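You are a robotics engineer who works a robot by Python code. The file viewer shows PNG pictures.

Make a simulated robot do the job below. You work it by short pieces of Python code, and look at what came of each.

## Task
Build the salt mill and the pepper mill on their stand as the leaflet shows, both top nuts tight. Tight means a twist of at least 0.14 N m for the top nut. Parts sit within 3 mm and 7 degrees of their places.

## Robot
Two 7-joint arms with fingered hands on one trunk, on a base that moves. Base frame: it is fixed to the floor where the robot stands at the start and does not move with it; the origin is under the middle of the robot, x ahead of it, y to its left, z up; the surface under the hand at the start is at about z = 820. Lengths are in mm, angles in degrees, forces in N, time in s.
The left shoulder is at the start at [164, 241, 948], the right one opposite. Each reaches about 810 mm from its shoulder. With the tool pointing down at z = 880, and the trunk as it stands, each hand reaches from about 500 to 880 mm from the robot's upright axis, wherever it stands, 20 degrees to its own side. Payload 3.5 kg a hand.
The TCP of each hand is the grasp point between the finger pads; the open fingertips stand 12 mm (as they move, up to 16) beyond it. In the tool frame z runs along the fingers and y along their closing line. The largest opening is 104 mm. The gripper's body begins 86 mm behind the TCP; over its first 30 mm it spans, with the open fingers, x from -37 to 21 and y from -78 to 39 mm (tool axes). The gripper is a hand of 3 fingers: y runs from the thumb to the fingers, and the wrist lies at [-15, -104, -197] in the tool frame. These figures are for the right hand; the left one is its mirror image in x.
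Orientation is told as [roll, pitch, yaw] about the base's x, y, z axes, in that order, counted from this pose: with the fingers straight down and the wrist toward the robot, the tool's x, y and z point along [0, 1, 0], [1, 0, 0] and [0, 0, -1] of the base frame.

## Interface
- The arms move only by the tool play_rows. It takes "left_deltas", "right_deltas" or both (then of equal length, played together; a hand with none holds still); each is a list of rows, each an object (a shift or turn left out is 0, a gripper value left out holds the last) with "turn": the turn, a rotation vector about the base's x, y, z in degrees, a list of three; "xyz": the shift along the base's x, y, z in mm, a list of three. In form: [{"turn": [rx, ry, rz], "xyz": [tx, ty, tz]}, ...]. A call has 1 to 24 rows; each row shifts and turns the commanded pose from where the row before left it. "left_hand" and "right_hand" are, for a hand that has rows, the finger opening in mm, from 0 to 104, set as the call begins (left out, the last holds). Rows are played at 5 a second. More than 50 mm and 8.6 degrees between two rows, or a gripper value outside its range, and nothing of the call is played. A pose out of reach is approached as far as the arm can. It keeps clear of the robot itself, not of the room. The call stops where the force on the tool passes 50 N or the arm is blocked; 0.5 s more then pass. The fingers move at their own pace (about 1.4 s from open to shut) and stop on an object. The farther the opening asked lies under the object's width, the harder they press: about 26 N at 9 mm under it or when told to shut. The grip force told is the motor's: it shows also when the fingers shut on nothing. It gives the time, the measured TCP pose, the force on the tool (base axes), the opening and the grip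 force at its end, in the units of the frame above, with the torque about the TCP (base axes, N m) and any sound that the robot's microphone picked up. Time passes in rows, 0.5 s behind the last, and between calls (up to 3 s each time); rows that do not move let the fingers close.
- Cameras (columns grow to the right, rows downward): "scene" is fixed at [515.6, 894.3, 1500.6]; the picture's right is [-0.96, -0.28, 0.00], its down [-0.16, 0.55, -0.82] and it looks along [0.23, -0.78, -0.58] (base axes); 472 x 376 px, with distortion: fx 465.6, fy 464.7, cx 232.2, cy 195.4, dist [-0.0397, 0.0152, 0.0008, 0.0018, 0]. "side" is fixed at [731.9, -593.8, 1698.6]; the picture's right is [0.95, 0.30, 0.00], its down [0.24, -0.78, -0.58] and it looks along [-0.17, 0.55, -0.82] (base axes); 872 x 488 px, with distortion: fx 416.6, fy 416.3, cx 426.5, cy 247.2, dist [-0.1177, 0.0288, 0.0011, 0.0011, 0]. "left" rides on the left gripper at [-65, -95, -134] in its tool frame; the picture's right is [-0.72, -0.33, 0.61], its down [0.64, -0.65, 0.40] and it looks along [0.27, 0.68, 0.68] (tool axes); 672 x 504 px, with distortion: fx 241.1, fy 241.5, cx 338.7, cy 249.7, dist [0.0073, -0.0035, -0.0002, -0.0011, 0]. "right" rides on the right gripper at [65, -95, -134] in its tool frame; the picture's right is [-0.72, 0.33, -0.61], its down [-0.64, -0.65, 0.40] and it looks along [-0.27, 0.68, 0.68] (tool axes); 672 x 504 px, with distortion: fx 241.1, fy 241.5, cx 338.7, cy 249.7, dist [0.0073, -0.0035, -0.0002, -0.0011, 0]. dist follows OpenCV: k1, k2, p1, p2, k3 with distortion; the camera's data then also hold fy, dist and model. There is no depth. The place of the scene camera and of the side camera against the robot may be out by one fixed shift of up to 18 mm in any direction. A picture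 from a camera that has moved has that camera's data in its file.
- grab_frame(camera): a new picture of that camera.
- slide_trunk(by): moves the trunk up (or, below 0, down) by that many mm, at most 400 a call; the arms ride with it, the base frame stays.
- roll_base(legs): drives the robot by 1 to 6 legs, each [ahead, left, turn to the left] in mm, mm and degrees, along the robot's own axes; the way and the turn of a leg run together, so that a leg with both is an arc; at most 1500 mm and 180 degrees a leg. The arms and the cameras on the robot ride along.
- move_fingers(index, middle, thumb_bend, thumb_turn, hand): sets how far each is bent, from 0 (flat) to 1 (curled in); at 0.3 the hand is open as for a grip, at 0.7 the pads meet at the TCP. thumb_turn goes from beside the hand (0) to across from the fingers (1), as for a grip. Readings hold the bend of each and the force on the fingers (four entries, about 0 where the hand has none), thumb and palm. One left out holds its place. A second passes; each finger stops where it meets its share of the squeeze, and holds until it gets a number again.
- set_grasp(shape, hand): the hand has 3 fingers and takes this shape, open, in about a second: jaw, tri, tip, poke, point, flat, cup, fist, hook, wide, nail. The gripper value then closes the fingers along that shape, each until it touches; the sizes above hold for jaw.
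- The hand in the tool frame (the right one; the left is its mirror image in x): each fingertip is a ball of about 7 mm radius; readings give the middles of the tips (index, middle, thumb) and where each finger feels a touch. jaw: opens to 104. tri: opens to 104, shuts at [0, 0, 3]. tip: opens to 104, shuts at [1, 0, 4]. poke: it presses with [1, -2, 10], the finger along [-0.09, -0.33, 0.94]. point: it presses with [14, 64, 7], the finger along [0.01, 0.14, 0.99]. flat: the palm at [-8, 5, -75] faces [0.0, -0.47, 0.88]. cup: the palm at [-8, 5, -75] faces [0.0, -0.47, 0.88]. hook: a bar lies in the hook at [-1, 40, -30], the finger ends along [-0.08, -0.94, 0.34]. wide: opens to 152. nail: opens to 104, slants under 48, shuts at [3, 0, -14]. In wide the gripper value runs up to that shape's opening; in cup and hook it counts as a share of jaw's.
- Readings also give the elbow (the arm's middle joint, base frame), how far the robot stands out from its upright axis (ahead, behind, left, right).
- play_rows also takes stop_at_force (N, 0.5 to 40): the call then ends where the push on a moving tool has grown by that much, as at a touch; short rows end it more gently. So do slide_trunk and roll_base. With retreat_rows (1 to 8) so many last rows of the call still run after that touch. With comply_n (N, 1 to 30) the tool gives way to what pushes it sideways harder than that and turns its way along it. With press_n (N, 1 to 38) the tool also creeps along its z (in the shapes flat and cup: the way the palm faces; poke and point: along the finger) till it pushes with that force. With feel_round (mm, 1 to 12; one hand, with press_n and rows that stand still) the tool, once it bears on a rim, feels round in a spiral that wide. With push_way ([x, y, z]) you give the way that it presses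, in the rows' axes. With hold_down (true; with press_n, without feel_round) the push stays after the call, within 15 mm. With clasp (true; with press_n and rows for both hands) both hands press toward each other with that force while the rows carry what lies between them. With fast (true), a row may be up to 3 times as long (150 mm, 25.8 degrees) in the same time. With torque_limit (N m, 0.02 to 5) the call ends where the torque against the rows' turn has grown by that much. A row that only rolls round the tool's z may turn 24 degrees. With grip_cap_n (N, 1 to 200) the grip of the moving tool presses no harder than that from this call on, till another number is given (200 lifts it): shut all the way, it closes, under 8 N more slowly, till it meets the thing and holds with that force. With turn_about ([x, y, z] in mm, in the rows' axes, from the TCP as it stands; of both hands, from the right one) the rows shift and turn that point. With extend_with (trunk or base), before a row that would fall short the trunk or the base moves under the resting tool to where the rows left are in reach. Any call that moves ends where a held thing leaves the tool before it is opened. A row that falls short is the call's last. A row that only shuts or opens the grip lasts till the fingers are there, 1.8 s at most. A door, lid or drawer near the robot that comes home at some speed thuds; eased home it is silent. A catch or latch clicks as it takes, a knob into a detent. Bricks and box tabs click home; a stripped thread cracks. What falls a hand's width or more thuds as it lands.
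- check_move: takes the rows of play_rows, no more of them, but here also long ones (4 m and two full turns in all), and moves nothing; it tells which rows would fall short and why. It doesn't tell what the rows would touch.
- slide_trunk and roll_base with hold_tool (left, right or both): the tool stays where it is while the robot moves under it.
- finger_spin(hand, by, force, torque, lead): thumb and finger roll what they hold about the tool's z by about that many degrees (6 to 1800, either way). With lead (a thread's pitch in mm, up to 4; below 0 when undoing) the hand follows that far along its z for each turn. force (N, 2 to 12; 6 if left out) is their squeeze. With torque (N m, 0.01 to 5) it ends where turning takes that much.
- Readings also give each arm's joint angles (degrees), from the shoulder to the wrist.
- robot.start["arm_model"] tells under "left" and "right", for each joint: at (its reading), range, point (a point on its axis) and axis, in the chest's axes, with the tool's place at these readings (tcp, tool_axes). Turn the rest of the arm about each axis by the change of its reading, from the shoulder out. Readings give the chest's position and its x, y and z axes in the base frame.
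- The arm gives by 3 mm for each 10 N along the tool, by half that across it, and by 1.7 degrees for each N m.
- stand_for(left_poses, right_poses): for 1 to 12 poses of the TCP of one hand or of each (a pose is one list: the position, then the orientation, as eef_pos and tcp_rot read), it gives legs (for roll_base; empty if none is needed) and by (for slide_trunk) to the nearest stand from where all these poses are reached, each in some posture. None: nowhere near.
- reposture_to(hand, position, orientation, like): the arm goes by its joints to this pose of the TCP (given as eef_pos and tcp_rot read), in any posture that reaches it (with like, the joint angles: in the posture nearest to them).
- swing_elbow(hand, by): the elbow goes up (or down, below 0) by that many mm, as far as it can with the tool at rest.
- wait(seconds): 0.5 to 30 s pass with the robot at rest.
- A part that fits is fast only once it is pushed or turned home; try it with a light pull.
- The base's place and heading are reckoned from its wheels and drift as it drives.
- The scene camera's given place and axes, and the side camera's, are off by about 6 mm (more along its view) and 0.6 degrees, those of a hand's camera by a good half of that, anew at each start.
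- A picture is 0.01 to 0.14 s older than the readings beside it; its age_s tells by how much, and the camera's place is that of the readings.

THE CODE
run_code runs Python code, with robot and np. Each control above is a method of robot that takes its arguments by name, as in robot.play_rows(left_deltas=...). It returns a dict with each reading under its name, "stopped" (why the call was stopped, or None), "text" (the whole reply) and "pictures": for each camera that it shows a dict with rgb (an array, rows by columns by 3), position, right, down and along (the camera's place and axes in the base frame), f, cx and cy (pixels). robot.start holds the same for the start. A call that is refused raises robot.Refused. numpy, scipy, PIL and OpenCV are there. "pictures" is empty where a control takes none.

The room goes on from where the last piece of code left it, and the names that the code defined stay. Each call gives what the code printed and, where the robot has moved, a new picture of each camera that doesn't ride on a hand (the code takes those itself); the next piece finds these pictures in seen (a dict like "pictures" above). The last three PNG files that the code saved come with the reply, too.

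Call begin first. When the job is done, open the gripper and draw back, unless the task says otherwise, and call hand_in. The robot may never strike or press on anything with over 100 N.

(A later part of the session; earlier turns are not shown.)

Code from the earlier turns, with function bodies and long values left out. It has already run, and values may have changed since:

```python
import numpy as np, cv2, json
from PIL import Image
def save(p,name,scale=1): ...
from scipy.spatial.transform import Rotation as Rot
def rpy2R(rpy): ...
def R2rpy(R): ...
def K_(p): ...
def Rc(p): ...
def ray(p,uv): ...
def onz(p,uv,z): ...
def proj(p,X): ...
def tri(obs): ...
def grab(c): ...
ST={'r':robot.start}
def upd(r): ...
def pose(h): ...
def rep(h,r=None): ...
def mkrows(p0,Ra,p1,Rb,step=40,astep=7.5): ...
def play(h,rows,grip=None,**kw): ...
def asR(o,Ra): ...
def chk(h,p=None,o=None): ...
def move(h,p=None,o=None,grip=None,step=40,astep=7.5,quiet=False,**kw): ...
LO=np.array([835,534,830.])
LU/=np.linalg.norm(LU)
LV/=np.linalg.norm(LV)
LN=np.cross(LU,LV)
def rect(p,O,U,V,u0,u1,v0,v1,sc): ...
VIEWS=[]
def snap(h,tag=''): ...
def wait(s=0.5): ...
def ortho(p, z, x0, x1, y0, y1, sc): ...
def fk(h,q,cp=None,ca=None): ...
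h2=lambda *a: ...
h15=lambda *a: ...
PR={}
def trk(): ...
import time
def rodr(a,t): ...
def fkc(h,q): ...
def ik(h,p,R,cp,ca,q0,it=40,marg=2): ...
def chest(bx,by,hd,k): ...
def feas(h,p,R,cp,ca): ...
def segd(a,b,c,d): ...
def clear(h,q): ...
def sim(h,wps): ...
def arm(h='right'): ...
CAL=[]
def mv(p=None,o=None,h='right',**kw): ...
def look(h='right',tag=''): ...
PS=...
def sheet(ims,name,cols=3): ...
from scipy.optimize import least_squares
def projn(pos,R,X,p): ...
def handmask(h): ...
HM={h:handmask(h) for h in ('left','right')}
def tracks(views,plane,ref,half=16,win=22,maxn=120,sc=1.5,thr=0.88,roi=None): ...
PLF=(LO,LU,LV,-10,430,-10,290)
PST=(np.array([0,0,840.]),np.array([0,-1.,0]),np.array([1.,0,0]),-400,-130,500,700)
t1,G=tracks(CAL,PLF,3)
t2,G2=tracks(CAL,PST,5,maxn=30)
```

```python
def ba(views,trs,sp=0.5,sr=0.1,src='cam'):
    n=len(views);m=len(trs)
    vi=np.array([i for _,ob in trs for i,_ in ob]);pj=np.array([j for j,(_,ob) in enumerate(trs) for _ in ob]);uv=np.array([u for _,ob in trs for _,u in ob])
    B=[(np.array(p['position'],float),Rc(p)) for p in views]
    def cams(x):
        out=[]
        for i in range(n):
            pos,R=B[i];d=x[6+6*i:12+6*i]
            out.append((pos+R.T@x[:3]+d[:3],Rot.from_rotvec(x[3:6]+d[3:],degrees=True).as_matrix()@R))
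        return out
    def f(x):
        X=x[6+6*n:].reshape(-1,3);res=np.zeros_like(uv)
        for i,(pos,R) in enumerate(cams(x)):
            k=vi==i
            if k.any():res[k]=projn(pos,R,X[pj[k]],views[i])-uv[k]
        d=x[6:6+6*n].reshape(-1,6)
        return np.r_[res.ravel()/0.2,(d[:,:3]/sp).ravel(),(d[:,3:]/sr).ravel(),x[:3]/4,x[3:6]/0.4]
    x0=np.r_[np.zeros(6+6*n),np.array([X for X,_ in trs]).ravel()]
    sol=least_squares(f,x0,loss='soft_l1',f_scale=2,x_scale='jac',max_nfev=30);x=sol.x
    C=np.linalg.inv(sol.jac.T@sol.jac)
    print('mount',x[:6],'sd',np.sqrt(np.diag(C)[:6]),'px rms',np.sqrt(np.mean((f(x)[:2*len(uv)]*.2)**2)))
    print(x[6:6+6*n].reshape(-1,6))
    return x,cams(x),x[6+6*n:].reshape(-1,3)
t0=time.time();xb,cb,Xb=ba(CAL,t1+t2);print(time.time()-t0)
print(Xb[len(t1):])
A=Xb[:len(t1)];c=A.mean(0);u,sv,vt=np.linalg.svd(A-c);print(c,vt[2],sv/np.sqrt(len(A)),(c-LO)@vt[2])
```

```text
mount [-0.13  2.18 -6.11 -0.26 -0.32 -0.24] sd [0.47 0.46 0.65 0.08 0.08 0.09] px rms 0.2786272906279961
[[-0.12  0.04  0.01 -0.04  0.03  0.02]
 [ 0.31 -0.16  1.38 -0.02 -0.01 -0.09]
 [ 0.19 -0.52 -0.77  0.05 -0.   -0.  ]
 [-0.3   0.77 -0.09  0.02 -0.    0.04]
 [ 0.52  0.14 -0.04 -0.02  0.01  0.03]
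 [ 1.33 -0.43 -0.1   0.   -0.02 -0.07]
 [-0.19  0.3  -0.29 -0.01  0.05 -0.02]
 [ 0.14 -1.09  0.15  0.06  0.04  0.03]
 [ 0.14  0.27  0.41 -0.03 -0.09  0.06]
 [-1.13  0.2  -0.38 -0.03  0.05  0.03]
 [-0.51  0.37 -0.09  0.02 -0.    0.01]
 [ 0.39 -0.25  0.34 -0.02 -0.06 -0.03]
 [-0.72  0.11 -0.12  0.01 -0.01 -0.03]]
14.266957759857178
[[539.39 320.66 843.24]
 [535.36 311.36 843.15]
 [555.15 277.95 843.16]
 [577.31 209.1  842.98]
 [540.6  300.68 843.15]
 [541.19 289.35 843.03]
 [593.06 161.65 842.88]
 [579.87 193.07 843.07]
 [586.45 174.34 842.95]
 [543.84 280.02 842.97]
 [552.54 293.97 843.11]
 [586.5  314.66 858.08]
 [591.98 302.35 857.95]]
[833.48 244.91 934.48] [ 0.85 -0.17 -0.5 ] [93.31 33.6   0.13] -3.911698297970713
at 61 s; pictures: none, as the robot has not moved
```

```python
MNT={'right':xb[:6].copy(),'left':np.zeros(6)}
NOMP={'right':np.array([65,-95,-134.]),'left':np.array([-65,-95,-134.])}
def avgR(Rs): return Rot.from_matrix(np.array(Rs)).mean().as_matrix()
NOMR={h:avgR([Rc(p)@p['Rt'] for p in VIEWS if p['hand']==h]) for h in('left','right')}
print(np.mean([p['Rt'].T@(p['position']-p['tcp']) for p in VIEWS if p['hand']=='right'],0),NOMR['right'])
def withpose(p,pos,R):
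    q=dict(p);q['position']=np.array(pos);q['right'],q['down'],q['along']=R
    h=p['hand'];m=MNT[h];Rm=Rot.from_rotvec(m[3:],degrees=True).as_matrix()@NOMR[h];pm=NOMP[h]+NOMR[h].T@m[:3]
    q['Rv']=R.T@Rm;q['tv']=pos-q['Rv']@pm
    return q
def corr(p):
    h=p['hand'];m=MNT[h];R=Rc(p);pos=np.array(p['position'],float)
    # average the camera's reading with the one from the TCP reading
    pos=(pos+p['tcp']+p['Rt']@NOMP[h])/2;R=avgR([R,NOMR[h]@p['Rt'].T])
    return withpose(p,pos+R.T@m[:3],Rot.from_rotvec(m[3:],degrees=True).as_matrix()@R)
CB=[withpose(p,*c) for p,c in zip(CAL,cb)]
for p,q in zip(CAL,CB):
    print(q['tv']-p['tcp'],q['tv']-corr(p)['tv'])
nrm=vt[2]*np.sign(vt[2]@LN);LO2=LO+nrm*((c-LO)@nrm);LU2=LU-nrm*(LU@nrm);LU2/=np.linalg.norm(LU2);LV2=np.cross(nrm,LU2)
PLF=(LO2,LU2,LV2,-10,430,-10,290)
PST=(np.array([0,0,843.1]),np.array([0,-1.,0]),np.array([1.,0,0]),-400,-130,500,700)
SC=1.5
def gray(p,pl): return cv2.GaussianBlur(cv2.cvtColor(rect(p,*pl,SC),cv2.COLOR_RGB2GRAY),(0,0),1.0)
def vmask(p,pl,half):
    q=dict(p);q['rgb']=HM[p['hand']];return cv2.erode((rect(q,*pl,SC)[...,0]>200).astype('u1'),np.ones((2*half+5,)*2,'u1'),borderValue=0)
def mkmap(p,pl,n,half,mask=None,md=14):
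    G=gray(p,pl);mk=vmask(p,pl,half)
    if mask is not None: mk=mk*mask
    pts=cv2.goodFeaturesToTrack(G,n,0.04,md,mask=mk,blockSize=9)[:,0].astype(int)
    return [(x,y,G[y-half:y+half+1,x-half:x+half+1].copy(),half) for x,y in pts]
def plX(pl,x,y): O,U,V,u0,u1,v0,v1=pl;return O+(u0+x/SC)*U+(v1-y/SC)*V
G=gray(CB[5],PST);ms=cv2.dilate((G>200).astype('u1'),np.ones((9,9),'u1'));yy,xx=np.mgrid[:G.shape[0],:G.shape[1]];ms[yy<215-0.2*xx]=0
MAP={'leaf':(PLF,mkmap(CB[3],PLF,60,16)+mkmap(CB[4],PLF,60,16)),'stand':(PST,mkmap(CB[5],PST,24,11,ms,md=8))}
print([len(v[1]) for v in MAP.values()])
def matches(p,names,win=12,thr=0.88):
    Xs=[];us=[];lab=[]
    for nm in names:
        pl,ft=MAP[nm];G=gray(p,pl);M=vmask(p,pl,ft[0][3])
        for x,y,T,half in ft:
            if not M[y,x]:continue
            xa,ya=max(0,x-half-win),max(0,y-half-win);c=cv2.matchTemplate(G[ya:y+half+win+1,xa:x+half+win+1],T,cv2.TM_CCOEFF_NORMED);_,mx,_,(a,b)=cv2.minMaxLoc(c)
            if mx<thr or a in(0,c.shape[1]-1) or b in(0,c.shape[0]-1):continue
            da=0.5*(c[b,a-1]-c[b,a+1])/(c[b,a-1]-2*mx+c[b,a+1]);db=0.5*(c[b-1,a]-c[b+1,a])/(c[b-1,a]-2*mx+c[b+1,a])
            Xs.append(plX(pl,x,y));us.append(proj(p,plX(pl,xa+a+da+half,ya+b+db+half))[0]);lab.append(nm)
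    return np.array(Xs),np.array(us),np.array(lab)
def loc(p,names=('leaf','stand'),sp=0.8,sr=0.15,win=12,verbose=True):
    q=corr(p);X,uv,lab=matches(q,names,win)
    if len(X)<4:
        if verbose:print('loc: too few',len(X))
        return q
    pos,R=q['position'],Rc(q);w=np.where(lab=='leaf',0.5,0.3)[:,None]
    def cam(x):return pos+x[:3],Rot.from_rotvec(x[3:],degrees=True).as_matrix()@R
    def f(x):return np.r_[((projn(*cam(x),X,p)-uv)/w).ravel(),x[:3]/sp,x[3:]/sr]
    x=least_squares(f,np.zeros(6),loss='soft_l1',f_scale=1.5).x;o=withpose(p,*cam(x));e=np.linalg.norm(projn(*cam(x),X,p)-uv,axis=1)
    if verbose:print('loc',{n:(int((lab==n).sum()),round(float(np.median(e[lab==n])),2)) for n in names if (lab==n).any()},'tcp',o['tv'],'rpy',R2rpy(o['Rv']),'d',o['tv']-q['tv'])
    return o
mv([640,230,900],[20,0,10])
for d in ([0,0,0],[1,0,0],[1,0,0],[-1,0,0],[-1,0,0],[0,1,0],[0,0,1],[0,0,-1],[0,-1,0],[0,0,20],[0,0,-20]):
    play('right',[{'xyz':d}]);wait();print(d,ST['r']['right_eef_pos'],end=' ');loc(snap('right'))
```

```text
[  65.6   -95.05 -134.61] [[-0.72  0.33 -0.61]
 [-0.64 -0.65  0.4 ]
 [-0.27  0.68  0.68]]
[-0.21  1.11 -0.71] [-0.14  0.64 -0.36]
[0.4  0.65 0.98] [0.38 0.28 1.19]
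[-1.3   1.21  1.22] [-0.6   0.29  0.19]
[-2.12  1.14 -0.31] [-1.24  0.93 -0.2 ]
[-0.11  0.34  2.27] [0.23 0.25 1.13]
[-0.27  0.22  0.64] [ 0.54 -0.11  0.27]
[0.71 0.01 2.03] [0.22 0.23 0.85]
[ 0.68 -0.15  1.24] [ 0.35 -0.69  0.64]
[-0.1   0.66  0.41] [0.14 0.5  0.52]
[0.59 1.04 1.56] [-0.31  0.67  0.54]
[-0.17 -0.44  0.67] [-0.36 -0.06  0.29]
[0.85 0.82 0.67] [0.67 0.22 0.56]
[-0.09  0.8   0.68] [-0.41  0.44  0.28]
[120, 20]
t=62.5 right pos=[639.4, 230.9, 900.8] rot=[20.1, -0.3, 10.0] F=[0.3, 0.2, -0.6] T=[-0.01, -0.01, -0.05] w=39.6 gf=0.0 stop=None
q [126.5, 26.5, -104.8, 117.8, 61.6, -62.5, 109.2] elbow [557.1, -140.8, 1134.9] chest [214.1, 153.1, 1052.9] {}
[0, 0, 0] [639.4, 230.5, 900.3] loc {'leaf': (98, 0.05), 'stand': (20, 0.1)} tcp [639.55 231.12 900.96] rpy [19.98 -0.37  9.98] d [ 0.1  -0.14  0.24]
[1, 0, 0] [641.2, 230.9, 900.8] loc {'leaf': (98, 0.05), 'stand': (20, 0.1)} tcp [640.54 231.36 901.09] rpy [19.99 -0.33 10.  ] d [-0.38 -0.11  0.39]
[1, 0, 0] [642.4, 230.1, 900.6] loc {'leaf': (98, 0.06), 'stand': (20, 0.08)} tcp [641.76 230.64 901.07] rpy [19.99 -0.32  9.99] d [-0.42 -0.47  0.78]
[-1, 0, 0] [642.4, 230.2, 900.6] loc {'leaf': (98, 0.06), 'stand': (20, 0.07)} tcp [641.75 230.69 901.08] rpy [19.99 -0.34 10.  ] d [-0.4  -0.49  0.73]
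[-1, 0, 0] [640.6, 230.8, 900.9] loc {'leaf': (98, 0.06), 'stand': (20, 0.1)} tcp [640.79 230.39 901.15] rpy [19.99 -0.35 10.  ] d [ 0.33 -0.31  0.39]
[0, 1, 0] [639.9, 232.1, 900.9] loc {'leaf': (98, 0.05), 'stand': (20, 0.08)} tcp [640.41 231.84 901.13] rpy [19.98 -0.34 10.  ] d [0.45 0.22 0.27]
[0, 0, 1] [640.1, 232.0, 901.2] loc {'leaf': (97, 0.05), 'stand': (20, 0.08)} tcp [640.46 231.79 902.22] rpy [19.99 -0.34 10.  ] d [ 0.19 -0.15  1.03]
[0, 0, -1] [640.5, 230.8, 900.3] loc {'leaf': (98, 0.05), 'stand': (20, 0.08)} tcp [640.44 231.79 901.19] rpy [19.99 -0.34 10.01] d [0.25 0.5  0.58]
[0, -1, 0] [640.5, 230.8, 901.0] loc {'leaf': (97, 0.06), 'stand': (20, 0.1)} tcp [640.69 230.84 901.18] rpy [19.99 -0.35  9.99] d [-0.04 -0.51  0.28]
[0, 0, 20] [639.0, 231.8, 921.1] loc {'leaf': (82, 0.05), 'stand': (20, 0.06)} tcp [639.92 230.8  921.15] rpy [19.97 -0.35  9.99] d [ 0.48 -0.58 -0.12]
[0, 0, -20] [639.5, 229.8, 899.9] loc {'leaf': (98, 0.05), 'stand': (20, 0.06)} tcp [639.91 230.75 900.72] rpy [19.92 -0.2  10.05] d [0.91 0.57 1.04]
at 73 s; pictures: scene, side
```

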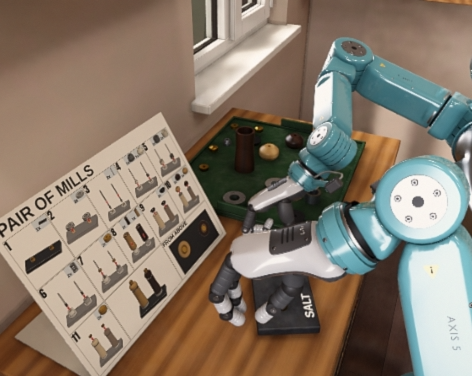

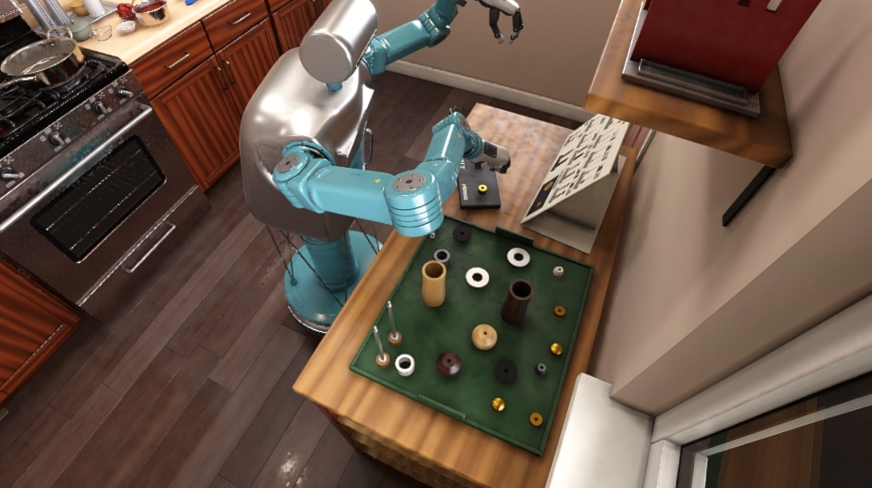

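```python
SV=[]
def sv(h='right',names=('leaf','stand')):
    wait(0.5);p=loc(snap(h),names);SV.append(p);return p
PS=[([660,130,930],[0,0,0]),([640,10,930],[0,0,0]),([700,-10,960],[0,10,0]),([790,-30,930],[0,0,0])]
sim('right',PS)
mv(*PS[0]);sv()
mv([640,20,930],[0,0,0]);sv()
mv([720,0,930],[0,0,-10]);sv()
mv([810,0,920],[0,0,-10]);sv()
sheet([p['rgb'] for p in SV[-4:]],'a.png',2)
```

```text
[660, 130, 930] err 0 q [ 137.   29. -108.  117.   76.  -80.   99.] elbow [ 534. -159. 1181.] {}
[640, 10, 930] err 0 q [ 143.   54. -112.  133.   73.  -80.   90.] elbow [ 477. -277. 1155.] {}
[700, -10, 960] err 0 q [ 142.   51. -111.  109.   88.  -79.   67.] elbow [ 486. -264. 1161.] {}
[790, -30, 930] err 0 q [ 135.   50. -114.   99.   75.  -66.   63.] elbow [ 503. -257. 1140.] {'sh1': 79, 'bodyD': 71}
t=74.1 right pos=[660.2, 129.7, 929.4] rot=[0.1, 0.3, -0.1] F=[0.5, -0.2, 0.2] T=[0.0, -0.01, 0.03] w=39.6 gf=0.1 stop=None
q [135.8, 29.3, -108.0, 116.9, 74.9, -79.9, 98.8] elbow [535.2, -158.3, 1180.1] chest [212.7, 153.2, 1057.1] {}
loc {'leaf': (91, 0.04), 'stand': (8, 0.12)} tcp [660.51 130.18 930.4 ] rpy [ 0.07  0.22 -0.02] d [0.36 0.06 0.41]
t=76.2 right pos=[642.0, 19.9, 931.4] rot=[0.2, -0.2, 0.0] F=[-0.4, -0.9, 0.5] T=[-0.03, -0.01, 0.0] w=39.6 gf=0.1 stop=None
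q [139.7, 52.3, -110.6, 132.3, 71.9, -80.4, 90.9] elbow [484.3, -271.4, 1159.0] chest [211.8, 152.6, 1058.5] {}
loc {'leaf': (41, 0.05), 'stand': (3, 0.03)} tcp [641.67  21.26 932.03] rpy [ 0.16 -0.21  0.04] d [-0.    1.51  0.74]
t=77.8 right pos=[720.6, 0.7, 928.9] rot=[0.0, 0.3, -9.6] F=[0.2, -0.2, 0.1] T=[0.0, 0.01, 0.02] w=39.6 gf=0.0 stop=None
q [135.3, 48.4, -112.3, 114.8, 70.5, -78.8, 87.4] elbow [500.9, -249.7, 1152.7] chest [209.9, 153.6, 1059.8] {'sh1': 93}
loc {'leaf': (12, 0.11)} tcp [720.19   1.86 928.79] rpy [  0.22   0.18 -10.05] d [-0.34  1.13  0.11]
t=79.3 right pos=[809.3, -0.8, 922.5] rot=[-0.2, -0.1, -9.7] F=[-1.0, 0.3, -0.1] T=[-0.03, -0.02, 0.01] w=39.6 gf=0.0 stop=None
q [129.6, 41.2, -110.4, 92.3, 71.4, -72.4, 74.2] elbow [530.5, -216.8, 1135.8] chest [214.5, 154.0, 1053.4] {'sh1': 79, 'bodyD': 94}
loc {'leaf': (6, 0.1)} tcp [808.37   0.95 921.76] rpy [-0.14 -0.21 -9.66] d [-1.25  1.59 -0.49]
at 80 s; pictures: scene, side, a.png
```

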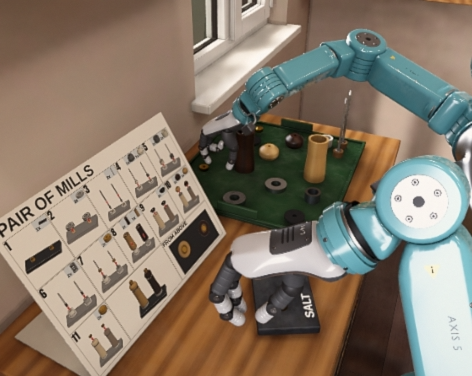

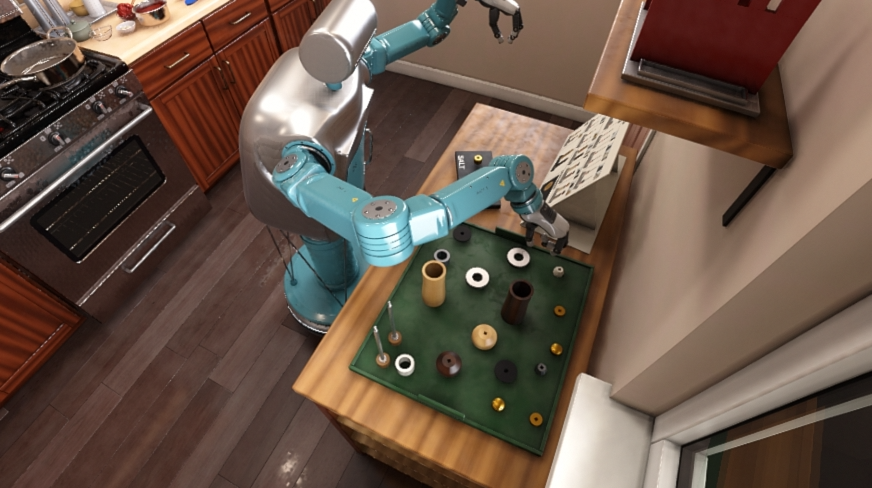

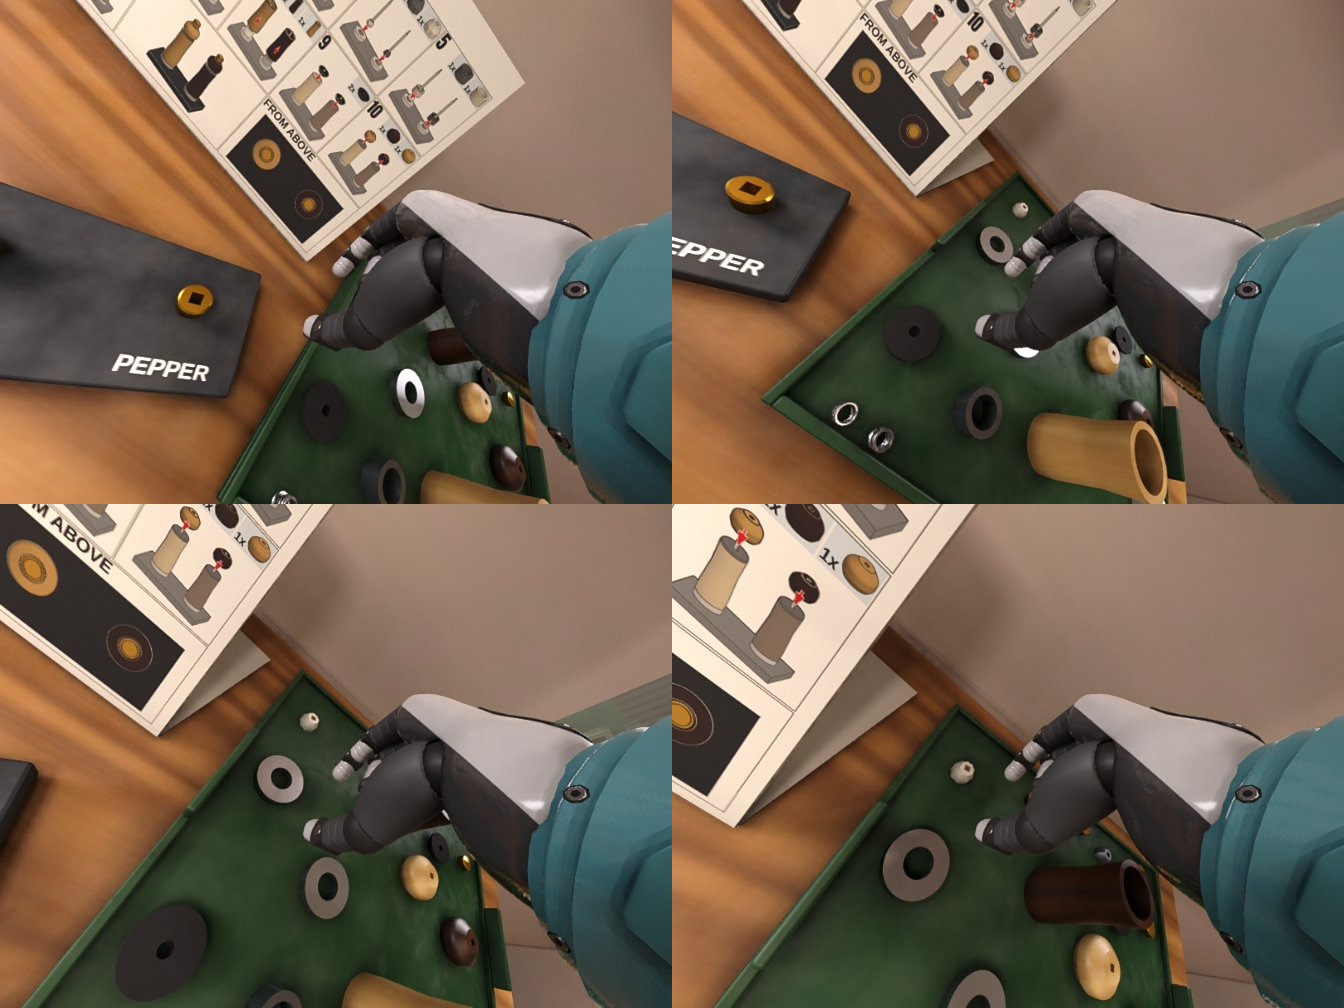

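```python
from scipy.ndimage import map_coordinates, gaussian_filter
def vcam(p,X,W=60,n=300,H=None):
    # virtual upright pinhole looking at X; W mm across
    X=np.array(X,float);a=X-p['position'];D=np.linalg.norm(a);a/=D
    r=np.cross(a,[0,0,1.]);r/=np.linalg.norm(r);u=np.cross(r,a);H=H or W
    im=rect(p,X,r,u,-W/2,W/2,-H/2,H/2,n/W)
    def pj(P):
        Y=np.atleast_2d(P)-p['position'];k=D/(Y@a);return np.c_[(Y@r*k+W/2)*n/W,(H/2-Y@u*k)*n/W]
    return np.ascontiguousarray(im),pj
def vray(p,X,W,n,uv,H=None):
    X=np.array(X,float);a=X-p['position'];a/=np.linalg.norm(a);r=np.cross(a,[0,0,1.]);r/=np.linalg.norm(r);u=np.cross(r,a);H=H or W
    return proj(p,X+r*(uv[0]*W/n-W/2)+u*(H/2-uv[1]*W/n))[0]
def crop(p,X,W=60,n=300,curves=(),gam=1.0,H=None):
    im,pj=vcam(p,X,W,n,H)
    if gam!=1: im=(255*(im/255.)**gam).astype('u1')
    for k,C in enumerate(curves):
        col=[(255,0,0),(0,255,255),(255,0,255),(255,255,0)][k%4]
        for q in pj(C):
            if np.all(np.abs(q)<1e4): cv2.circle(im,(int(round(q[0])),int(round(q[1]))),1,col,-1)
    return im
def circ(c,r,n=36,Rm=None):
    t=np.linspace(0,2*np.pi,n,endpoint=False);P=np.c_[r*np.cos(t),r*np.sin(t),0*t]
    return np.array(c)+(P if Rm is None else P@Rm.T)
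def sqr(c,s,yaw,n=5,Rm=None,ext=0.6):
    t=np.linspace(-ext,ext,n)*s/2;P=np.c_[0*t+s/2,t,0*t]
    P=np.vstack([P@Rot.from_euler('z',yaw+90*k,degrees=True).as_matrix().T for k in range(4)])
    return np.array(c)+(P if Rm is None else P@Rm.T)
def simg(p):
    if '_s' not in p: p['_s']=[gaussian_filter(np.sqrt(p['rgb'][...,k].astype(float)+4)*12,0.5) for k in range(3)]
    return p['_s']
def edges(p,P,P2,rng,sign=0,usemask=True):
    u=proj(p,P);nn=proj(p,P2)-u;return edges2(p,u,nn,rng,sign,usemask)
def edges2(p,u,nn,rng,sign=0,usemask=True):
    nn=nn/np.linalg.norm(nn,axis=1)[:,None];t=np.arange(-rng-1,rng+1.01,0.25)
    Q=u[:,None]+t[None,:,None]*nn[:,None];V=np.array([map_coordinates(c,[Q[...,1],Q[...,0]],order=1,mode='nearest') for c in simg(p)])
    D=V[...,4:]-V[...,:-4];g=np.linalg.norm(D,axis=0) if sign==0 else np.maximum(0,sign*D.sum(0)/1.73);tt=t[2:-2]
    k=g.argmax(1);gm=g.max(1);off=np.zeros(len(u))
    for i in range(len(u)):
        a=b=k[i]
        while a>0 and g[i,a-1]>0.6*gm[i] and k[i]-a<6:a-=1
        while b<len(tt)-1 and g[i,b+1]>0.6*gm[i] and b-k[i]<6:b+=1
        w=g[i,a:b+1]-0.6*gm[i]+1e-9;off[i]=w@tt[a:b+1]/w.sum()
    ok=(gm>5)&(k>0)&(k<len(tt)-1)&(u[:,0]>2)&(u[:,0]<669)&(u[:,1]>2)&(u[:,1]<501)
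    if usemask: ok&=HM[p['hand']][np.clip(u[:,1].astype(int),0,503),np.clip(u[:,0].astype(int),0,671),0]>0
    return u+off[:,None]*nn,nn,ok
def fit(views,model,x0,free,rngs=(4,2.5,1.5,1.5),sign=0,usemask=True,prior=None,sel=None):
    # model(x)-> list of (points, points pushed outward)
    x=np.array(x0,float);free=list(free)
    for rg in rngs:
        P,P2=model(x);E=[]
        for p in views:
            if np.min((P-p['position'])@p['along'])<20: E.append(None);continue
            e,nn,ok=edges(p,P,P2,rg,sign,usemask)
            if sel is not None: ok&=sel(p,P,x)
            E.append((e,nn,ok))
        def f(y):
            z=x.copy();z[free]=y;P,_=model(z)
            r=[(((proj(p,P)-e[0])*e[1]).sum(1))[e[2]] for p,e in zip(views,E) if e is not None]
            r.append((y-np.array(x0)[free])*(0.02 if prior is None else np.array(prior)));return np.concatenate(r)
        sol=least_squares(f,x[free],loss='cauchy',f_scale=max(0.3,rg/4));x[free]=sol.x
    return x,float(np.median(np.abs(sol.fun))),len(sol.fun)-len(free)
mcirc=lambda x:(circ(x[:3],x[3]),circ(x[:3],x[3]+.1))
mann=lambda x:(np.vstack([circ(x[:3],x[3]),circ(x[:3],x[4])]),np.vstack([circ(x[:3],x[3]+.1),circ(x[:3],x[4]-.1)]))
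msq=lambda x:(sqr(x[:3],x[3],x[4]),sqr(x[:3],x[3]+.2,x[4],ext=0.6*x[3]/(x[3]+.2)))
vs=[CB[i] for i in (2,4,5,7,9,10,11)]
xs,e,n=fit(vs,msq,[592,315.5,858,8,19],range(5),rngs=(3,2,1.5),sign=1);print('salt socket',xs,e,n)
vp=[CB[i] for i in (1,2,3,4,6,7,9,10,11,12)]
xp,e,n=fit(vp,msq,[632,202,858,8,19],range(5),rngs=(3,2,1.5),sign=1);print('pepper socket',xp,e,n)
ims=[crop(p,xs[:3],40,300,[msq(xs)[0],circ(xs[:3],11.5)]) for p in vs[:4]]+[crop(p,xp[:3],40,300,[msq(xp)[0],circ(xp[:3],11.5)]) for p in vp[:4]]
ims+=[crop(p,PR['ringA']+[0,-3,2],80,300) for p in SV]+[crop(p,PR['ringB']+[0,-3,2],80,300) for p in SV]
sheet(ims,'a.png',4)
```

```text
salt socket [592.85 314.61 859.44   8.39  23.14] 0.12355868385416846 47
pepper socket [628.83 200.72 858.67   8.4   19.48] 0.09114246411193516 200
at 80 s; pictures: a.png
```

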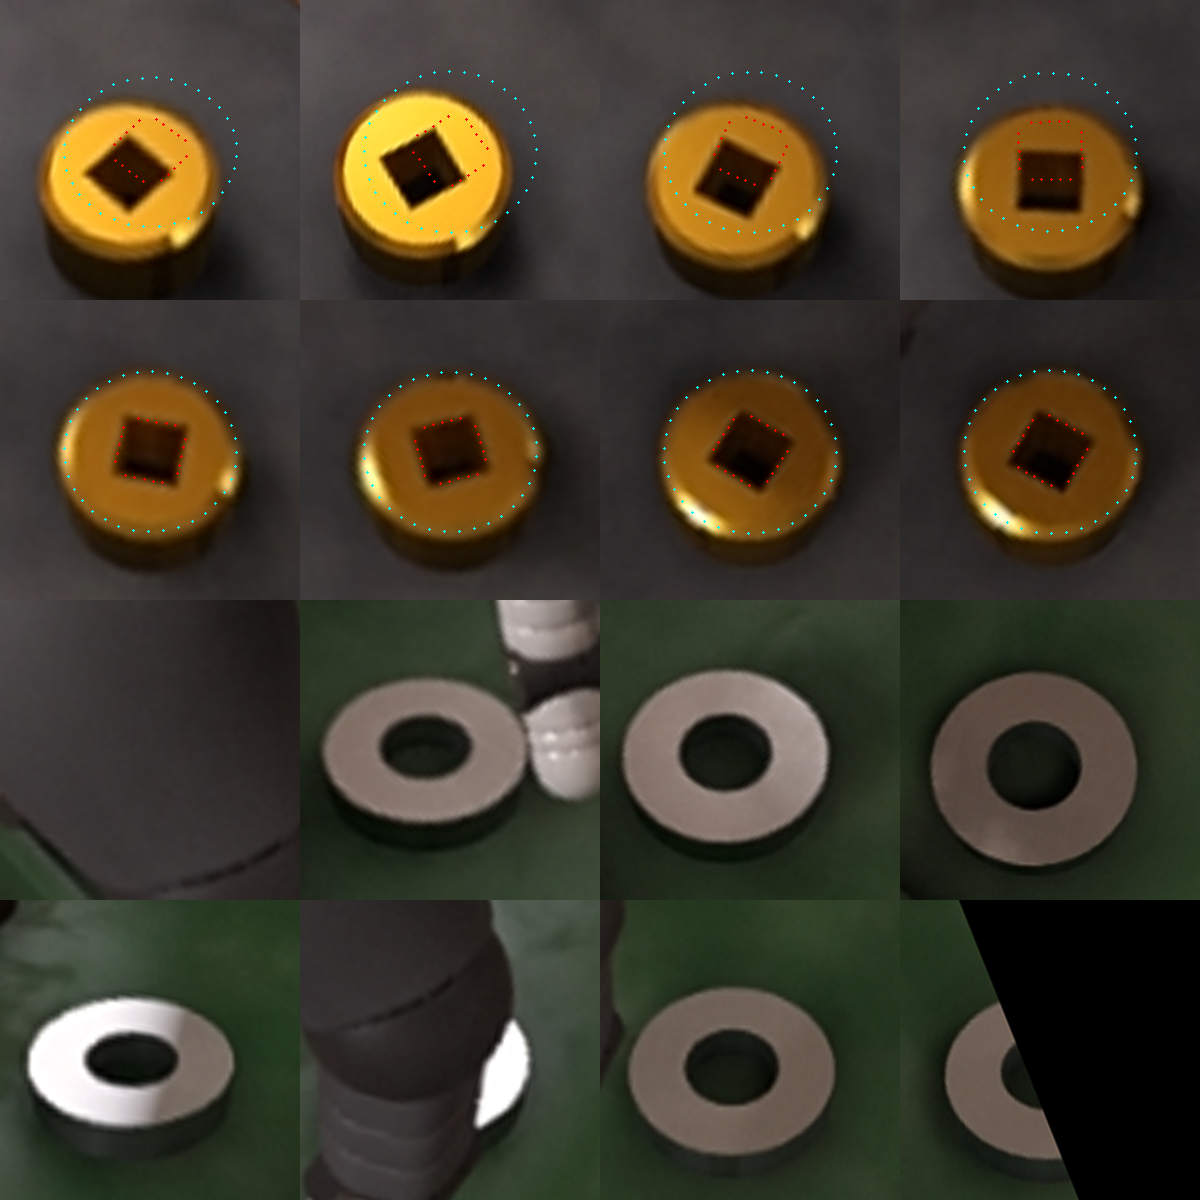

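```python
xs,e,n=fit(vs,msq,[588.7,314.2,858.6,8.4,19.5],range(5),rngs=(3,2,1.5),sign=1);print('salt socket',xs,e,n)
d=xp[:3]-xs[:3];print(np.linalg.norm(d),np.degrees(np.arctan2(d[1],d[0])))
def vtri(views,X,W,n,uvs): return tri([(p,vray(p,X,W,n,u)) for p,u in zip(views,uvs)])
A0=vtri(SV[1:4],PR['ringA']+[0,-3,2],80,300,[(125,147),(125,152),(134,165)]);print(A0)
B0=vtri([SV[0],SV[2]],PR['ringB']+[0,-3,2],80,300,[(131,159),(132,168)]);print(B0)
xA,e,n=fit(SV[1:4],mann,list(A0[0])+[27,12],range(5),sign=-1);print(xA,e,n)
vB=[SV[0],SV[2],CB[1],CB[2],CB[0]]
xB,e,n=fit(vB,mann,list(B0[0])+[27,12],range(5),sign=-1);print(xB,e,n)
ims=[crop(p,xs[:3],40,300,[msq(xs)[0],circ(xs[:3]-[0,0,1.5],12),circ(xs[:3]-[0,0,15.5],12)]) for p in vs[:4]]
ims+=[crop(p,xA[:3],80,300,[mann(xA)[0],circ(xA[:3]-[0,0,12],xA[3])],gam=.7) for p in SV[1:]]+[crop(p,xB[:3],80,300,[mann(xB)[0],circ(xB[:3]-[0,0,12],xB[3])],gam=.7) for p in vB]
sheet(ims,'a.png',4)
```

```text
salt socket [588.78 312.92 858.89   8.33  19.19] 0.12063555788012789 140
119.1288696242746 -70.35394857796858
(array([764.63,  17.94, 842.36]), [0.1339838422507757, 0.2604650867910259, 0.16047264203550415])
(array([682.59, -67.97, 842.92]), [0.303392094346365, 0.30339209434648656])
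[764.67  17.92 842.64  26.93  12.16] 0.10859889517128873 189
[682.87 -69.24 842.23  27.11  11.88] 0.17755116884566816 347
at 80 s; pictures: a.png
```

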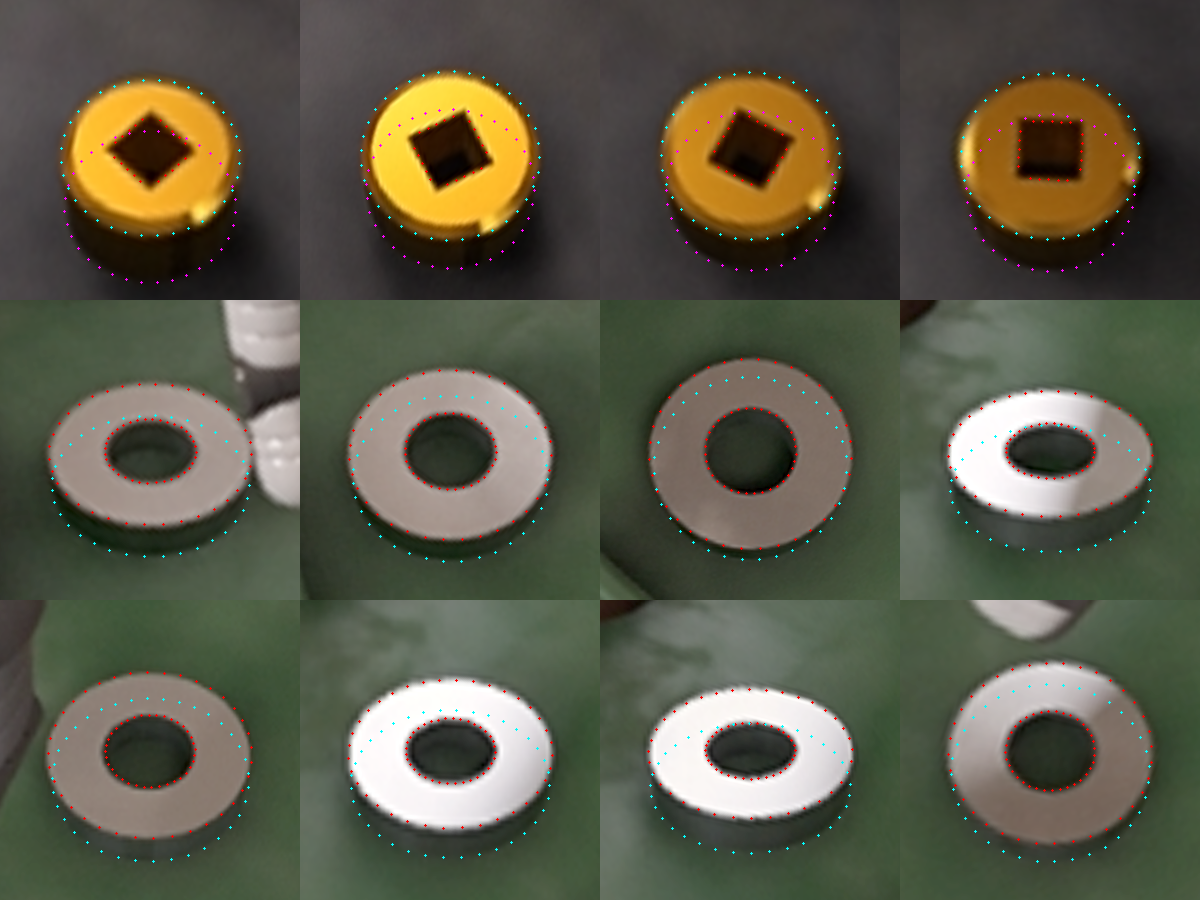

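```python
SALT=np.array([588.8,312.9,858.8]);PEP=np.array([628.8,200.7,858.8])
PSL=[([640,420,960],[0,0,0]),([680,380,910],[0,0,10]),([660,330,910],[-20,0,0]),([660,300,910],[-10,0,-25]),([660,330,920],[0,-15,25]),([690,360,920],[-25,-15,20]),([640,400,930],[-30,10,-10]),([660,420,920],[-10,10,30])]
for p,o in PSL: print(chk('left',p,o)['text'].split('\n')[0][:150])
CL=[]
for p,o in PSL:
    r=mv(p,o,h='left',quiet=True)
    if r['stopped']:break
    wait();CL.append(snap('left'))
sheet([cv2.resize(p['rgb'],(448,336),interpolation=cv2.INTER_AREA) for p in CL],'a.png',4)
```

```text
every row is in reach
every row is in reach
every row is in reach
every row is in reach
every row is in reach
every row is in reach
every row is in reach
every row is in reach
q [93.9, 43.2, -51.8, 113.9, 62.0, -98.3, 47.7] elbow [387.4, 620.6, 1015.6] chest [214.8, 154.1, 1053.0] {}
q [91.2, 33.1, -58.9, 107.9, 49.4, -99.0, 59.4] elbow [422.5, 580.3, 991.0] chest [215.0, 154.1, 1052.9] {}
q [80.8, 37.5, -48.8, 113.7, 59.3, -83.2, 58.2] elbow [393.7, 600.5, 954.6] chest [215.0, 154.0, 1052.9] {}
q [87.0, 31.8, -53.5, 104.9, 68.4, -81.9, 31.7] elbow [421.4, 574.3, 976.2] chest [215.0, 154.2, 1052.9] {}
q [95.4, 24.6, -71.3, 118.6, 32.7, -113.5, 86.5] elbow [451.6, 541.2, 1000.9] chest [214.8, 154.1, 1053.3] {}
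q [83.2, 44.3, -59.8, 122.6, 35.7, -77.2, 84.4] elbow [374.7, 622.4, 968.3] chest [215.0, 154.0, 1052.9] {}
q [88.4, 49.2, -52.3, 98.3, 91.8, -78.3, 36.8] elbow [358.9, 641.6, 998.8] chest [215.0, 154.0, 1052.9] {}
q [98.8, 42.5, -64.8, 106.3, 64.0, -97.5, 80.5] elbow [394.8, 616.6, 1028.7] chest [213.3, 154.6, 1054.2] {}
at 96 s; pictures: scene, side, a.png
```

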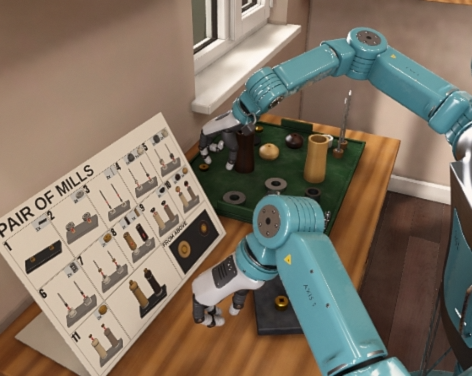

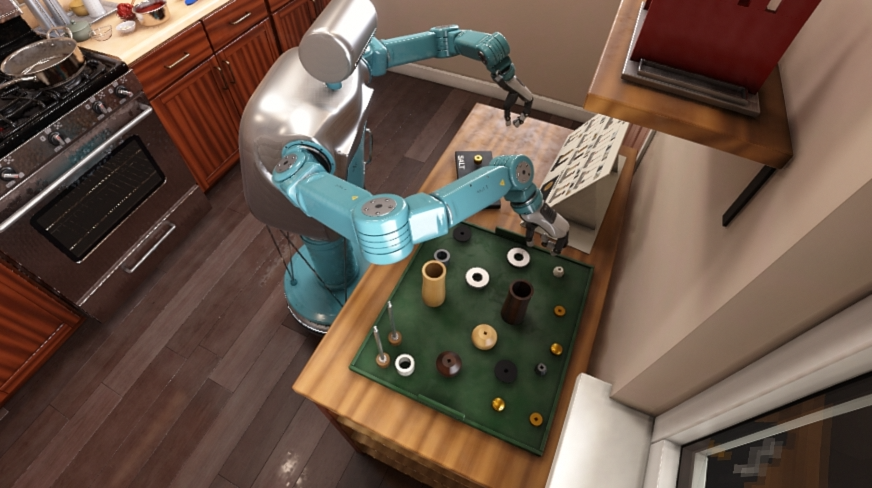

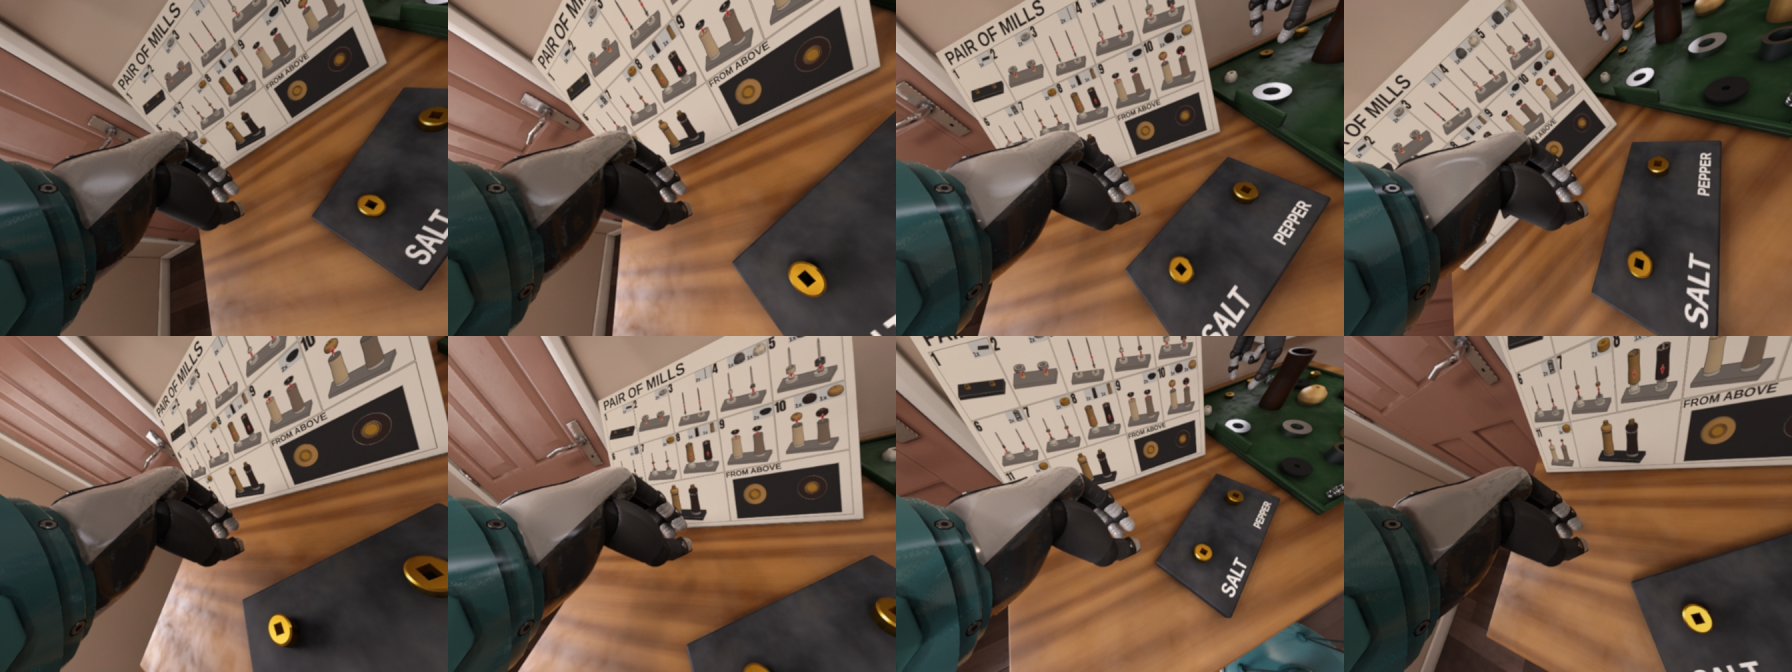

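```python
MNT['left']=np.zeros(6);D=[];W=[]
for p in CL:
    q=corr(p);o=loc(p,sp=6,sr=0.8,win=22)
    D.append(np.r_[Rc(q)@(o['position']-q['position']),Rot.from_matrix(Rc(o)@Rc(q).T).as_rotvec(degrees=True)]);W.append(o['position']-q['position'])
print(np.array(D));print(np.array(W))
MNT['left']=np.median(D,0)
CLB=[loc(p) for p in CL]
x,e,n=fit([CLB[i] for i in (0,1,2,3,4,6,7)],msq,[588.7,313.2,858.6,8.4,19.5],range(5),rngs=(3,2,1.5),sign=1);print('salt socket',x,e,n)
x,e,n=fit([CLB[i] for i in (0,2,3,4,6)],msq,[628.8,200.7,858.6,8.4,19.5],range(5),rngs=(3,2,1.5),sign=1);print('pep socket',x,e,n)
```

```text
loc {'leaf': (76, 0.13), 'stand': (5, 0.26)} tcp [639.95 417.91 964.4 ] rpy [ 0.85 -0.36  0.38] d [-0.85 -1.2   4.84]
loc {'leaf': (61, 0.12)} tcp [678.21 379.02 914.98] rpy [ 0.37 -0.21 10.01] d [-0.69 -0.37  5.13]
loc {'leaf': (84, 0.08), 'stand': (13, 0.15)} tcp [658.02 329.63 915.56] rpy [-19.69  -0.55   0.07] d [-0.24  0.31  5.39]
loc {'leaf': (55, 0.12), 'stand': (17, 0.12)} tcp [660.06 301.03 916.12] rpy [ -9.55  -0.36 -24.35] d [-0.56  0.24  4.33]
loc {'leaf': (75, 0.13)} tcp [658.96 330.17 923.35] rpy [  0.26 -14.99  25.  ] d [-1.26 -1.25  4.67]
loc {'leaf': (94, 0.1)} tcp [687.45 359.34 924.04] rpy [-24.65 -15.09  20.01] d [-1.35  0.7   5.39]
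loc {'leaf': (94, 0.1), 'stand': (20, 0.11)} tcp [640.94 400.9  936.47] rpy [-29.4    9.97  -9.91] d [-0.66  0.    5.14]
loc {'leaf': (56, 0.14)} tcp [659.99 418.93 926.95] rpy [-9.55  9.7  30.35] d [-0.16 -1.7   4.82]
[[ 0.06 -2.22 -4.21  0.02  0.61 -0.11]
 [-1.27 -1.82 -4.08  0.02  0.46 -0.12]
 [-0.24 -2.9  -4.12 -0.02  0.55 -0.1 ]
 [-0.22 -1.79 -3.55 -0.01  0.51 -0.15]
 [-1.12 -2.46 -3.77  0.11  0.43 -0.09]
 [-1.18 -2.85 -3.88 -0.14  0.42 -0.14]
 [ 1.48 -2.72 -4.57  0.12  0.55 -0.11]
 [ 1.3  -2.23 -4.69  0.09  0.55 -0.15]]
[[-1.44 -2.63  3.7 ]
 [-0.94 -1.53  4.28]
 [-0.87 -1.2   4.82]
 [-1.64 -0.73  3.55]
 [-0.77 -2.31  3.94]
 [-1.58 -0.5   4.68]
 [-1.27 -1.65  5.11]
 [ 0.23 -3.33  4.18]]
loc {'leaf': (76, 0.11), 'stand': (6, 0.18)} tcp [640.73 419.18 959.6 ] rpy [ 0.41 -0.04  0.22] d [-0.07  0.06  0.04]
loc {'leaf': (63, 0.1)} tcp [678.66 380.   910.06] rpy [-0.02  0.06  9.96] d [-0.24  0.6   0.21]
loc {'leaf': (84, 0.08), 'stand': (13, 0.09)} tcp [658.81 329.08 910.53] rpy [-20.15  -0.33  -0.18] d [ 0.55 -0.24  0.36]
loc {'leaf': (56, 0.09), 'stand': (18, 0.15)} tcp [660.88 301.04 911.19] rpy [ -9.98  -0.08 -24.56] d [ 0.26  0.25 -0.61]
loc {'leaf': (78, 0.12)} tcp [660.24 331.84 918.68] rpy [ -0.12 -14.75  24.91] d [0.02 0.43 0.  ]
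loc {'leaf': (96, 0.08)} tcp [689.41 358.8  919.55] rpy [-24.99 -14.89  19.82] d [0.61 0.17 0.9 ]
loc {'leaf': (93, 0.09), 'stand': (20, 0.1)} tcp [640.51 399.61 931.6 ] rpy [-29.89  10.14 -10.2 ] d [-1.09 -1.29  0.27]
loc {'leaf': (58, 0.11)} tcp [659.72 419.37 921.83] rpy [-10.08   9.98  30.08] d [-0.43 -1.26 -0.3 ]
salt socket [588.84 313.01 859.07   7.95  19.75] 0.12668425957182866 140
pep socket [628.81 200.76 858.85   8.36  20.02] 0.09200778387277621 100
at 96 s; pictures: none, as the robot has not moved
```

```python
mv([640,480,950],[-20,0,0],h='left')
mv([730,20,950],[0,0,0])
Z=[{'xyz':[0,0,0]}]
FT={}
for shp in ('tip','nail','tri','jaw'):
    upd(robot.set_grasp(shape=shp,hand='right'));FT[shp]=[]
    for w in (80,66,54,44,34,24,16,8):
        r=play('right',Z*2,w);FT[shp].append((w,r['right_fingertips']));print(shp,w,r['right_grip_width'],r['right_fingertips'])
        if w==24:
            FT[shp+'im']=(snap('right'),snap('left'))
ims=[FT[k+'im'][0]['rgb'][170:400,250:480] for k in ('tip','nail','tri','jaw')]
sheet([cv2.resize(i,None,fx=2,fy=2,interpolation=cv2.INTER_CUBIC) for i in ims],'a.png',4)
```

```text
t=97.6 left pos=[639.9, 479.8, 948.0] rot=[-20.0, -0.4, 0.0] F=[0.1, 0.1, -0.4] T=[0.02, -0.02, 0.05] w=10.3 gf=0.1 stop=None
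q [89.2, 62.1, -52.6, 107.4, 83.1, -72.2, 38.8] elbow [304.3, 672.3, 1016.3] chest [213.2, 154.7, 1054.2] {}
t=98.9 right pos=[730.3, 18.6, 948.1] rot=[0.1, 0.3, -0.3] F=[-0.2, 0.1, 0.1] T=[-0.02, -0.03, 0.0] w=39.6 gf=0.0 stop=None
q [138.3, 47.2, -110.6, 111.1, 75.4, -74.7, 75.8] elbow [504.5, -244.1, 1155.3] chest [213.5, 153.1, 1052.9] {'sh1': 97}
tip 80 79.9 [[-0.3, 47.0, 3.9], [-8.7, -3.9, -47.4], [-0.7, -46.3, 3.4]]
tip 66 66.4 [[-0.8, 38.5, 4.9], [-8.7, -3.9, -47.4], [0.2, -39.8, 2.6]]
tip 54 52.4 [[-0.1, 33.6, 3.6], [-8.7, -3.9, -47.4], [0.3, -34.6, 2.7]]
tip 44 44.1 [[-0.3, 29.1, 4.1], [-8.7, -3.9, -47.4], [-0.6, -29.3, 3.2]]
tip 34 36.4 [[-0.6, 24.2, 3.1], [-8.7, -3.9, -47.4], [-0.2, -24.7, 2.9]]
tip 24 22.7 [[-0.4, 17.0, 3.2], [-8.7, -3.9, -47.4], [-0.6, -17.6, 1.7]]
tip 16 15.5 [[0.2, 14.9, 3.9], [-8.7, -3.9, -47.4], [-0.1, -15.1, 2.3]]
tip 8 5.6 [[1.5, 11.0, 4.4], [-8.7, -3.9, -47.4], [0.6, -12.0, 2.9]]
nail 80 79.7 [[-0.2, 46.2, 3.9], [-8.7, -3.9, -47.4], [0.3, -46.7, 2.8]]
nail 66 69.7 [[1.2, 25.4, 1.0], [-9.4, -3.4, -52.8], [0.8, -27.2, 1.9]]
nail 54 54.3 [[0.5, 26.9, -9.7], [-8.5, -3.4, -50.1], [0.0, -28.5, -8.6]]
nail 44 44.3 [[1.0, 29.0, -14.0], [-9.7, -3.7, -47.8], [1.0, -29.9, -14.9]]
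nail 34 33.4 [[2.1, 23.8, -12.6], [-9.7, -3.7, -47.8], [0.9, -25.2, -15.4]]
nail 24 24.5 [[1.4, 19.1, -14.0], [-9.7, -3.7, -47.8], [1.3, -20.3, -15.0]]
nail 16 15.6 [[3.4, 14.4, -14.3], [-9.7, -3.7, -47.8], [3.6, -15.9, -14.9]]
nail 8 8.6 [[4.1, 10.6, -13.8], [-8.6, -4.2, -47.1], [3.0, -11.5, -16.0]]
tri 80 80.2 [[8.4, 47.1, 3.8], [-9.2, 47.8, 4.2], [0.1, -47.7, 3.2]]
tri 66 66.3 [[9.6, 39.6, 4.0], [-9.4, 40.7, 4.5], [0.2, -41.2, 3.7]]
tri 54 52.8 [[8.8, 33.4, 3.6], [-8.3, 33.8, 4.3], [0.5, -33.4, 3.3]]
tri 44 44.2 [[9.0, 28.9, 4.1], [-8.4, 28.9, 3.9], [-0.6, -30.5, 2.4]]
tri 34 32.8 [[8.5, 22.5, 3.1], [-9.7, 22.1, 3.6], [0.0, -20.5, 1.6]]
tri 24 24.0 [[8.5, 18.9, 3.9], [-9.2, 19.1, 4.3], [0.4, -19.6, 2.6]]
tri 16 16.4 [[9.5, 15.3, 3.6], [-9.3, 15.5, 4.0], [0.1, -15.9, 4.1]]
tri 8 9.7 [[9.5, 10.9, 4.5], [-9.0, 10.7, 3.9], [0.2, -12.0, 1.7]]
jaw 80 80.3 [[6.0, 46.0, 3.9], [-11.5, 46.2, 4.3], [-0.4, -46.1, 3.2]]
jaw 66 68.0 [[6.4, 40.8, 4.2], [-10.4, 40.6, 4.4], [0.0, -41.0, 2.9]]
jaw 54 53.8 [[6.4, 33.7, 4.6], [-10.7, 34.0, 4.0], [-0.1, -35.0, 3.0]]
jaw 44 43.4 [[5.9, 28.8, 4.5], [-11.2, 29.6, 4.3], [-0.1, -28.4, 2.8]]
jaw 34 33.6 [[5.6, 24.1, 4.0], [-11.3, 23.9, 3.6], [-0.6, -24.7, 3.2]]
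jaw 24 21.2 [[5.6, 11.7, 1.5], [-11.2, 17.3, 3.2], [1.3, -10.8, 0.8]]
jaw 16 16.6 [[5.8, 12.4, 4.1], [-10.7, 15.2, 4.5], [0.0, -12.8, 2.5]]
jaw 8 9.4 [[6.2, 6.6, 2.6], [-11.7, 9.4, 1.6], [-0.3, -2.6, 0.2]]
at 143 s; pictures: scene, side, a.png
```

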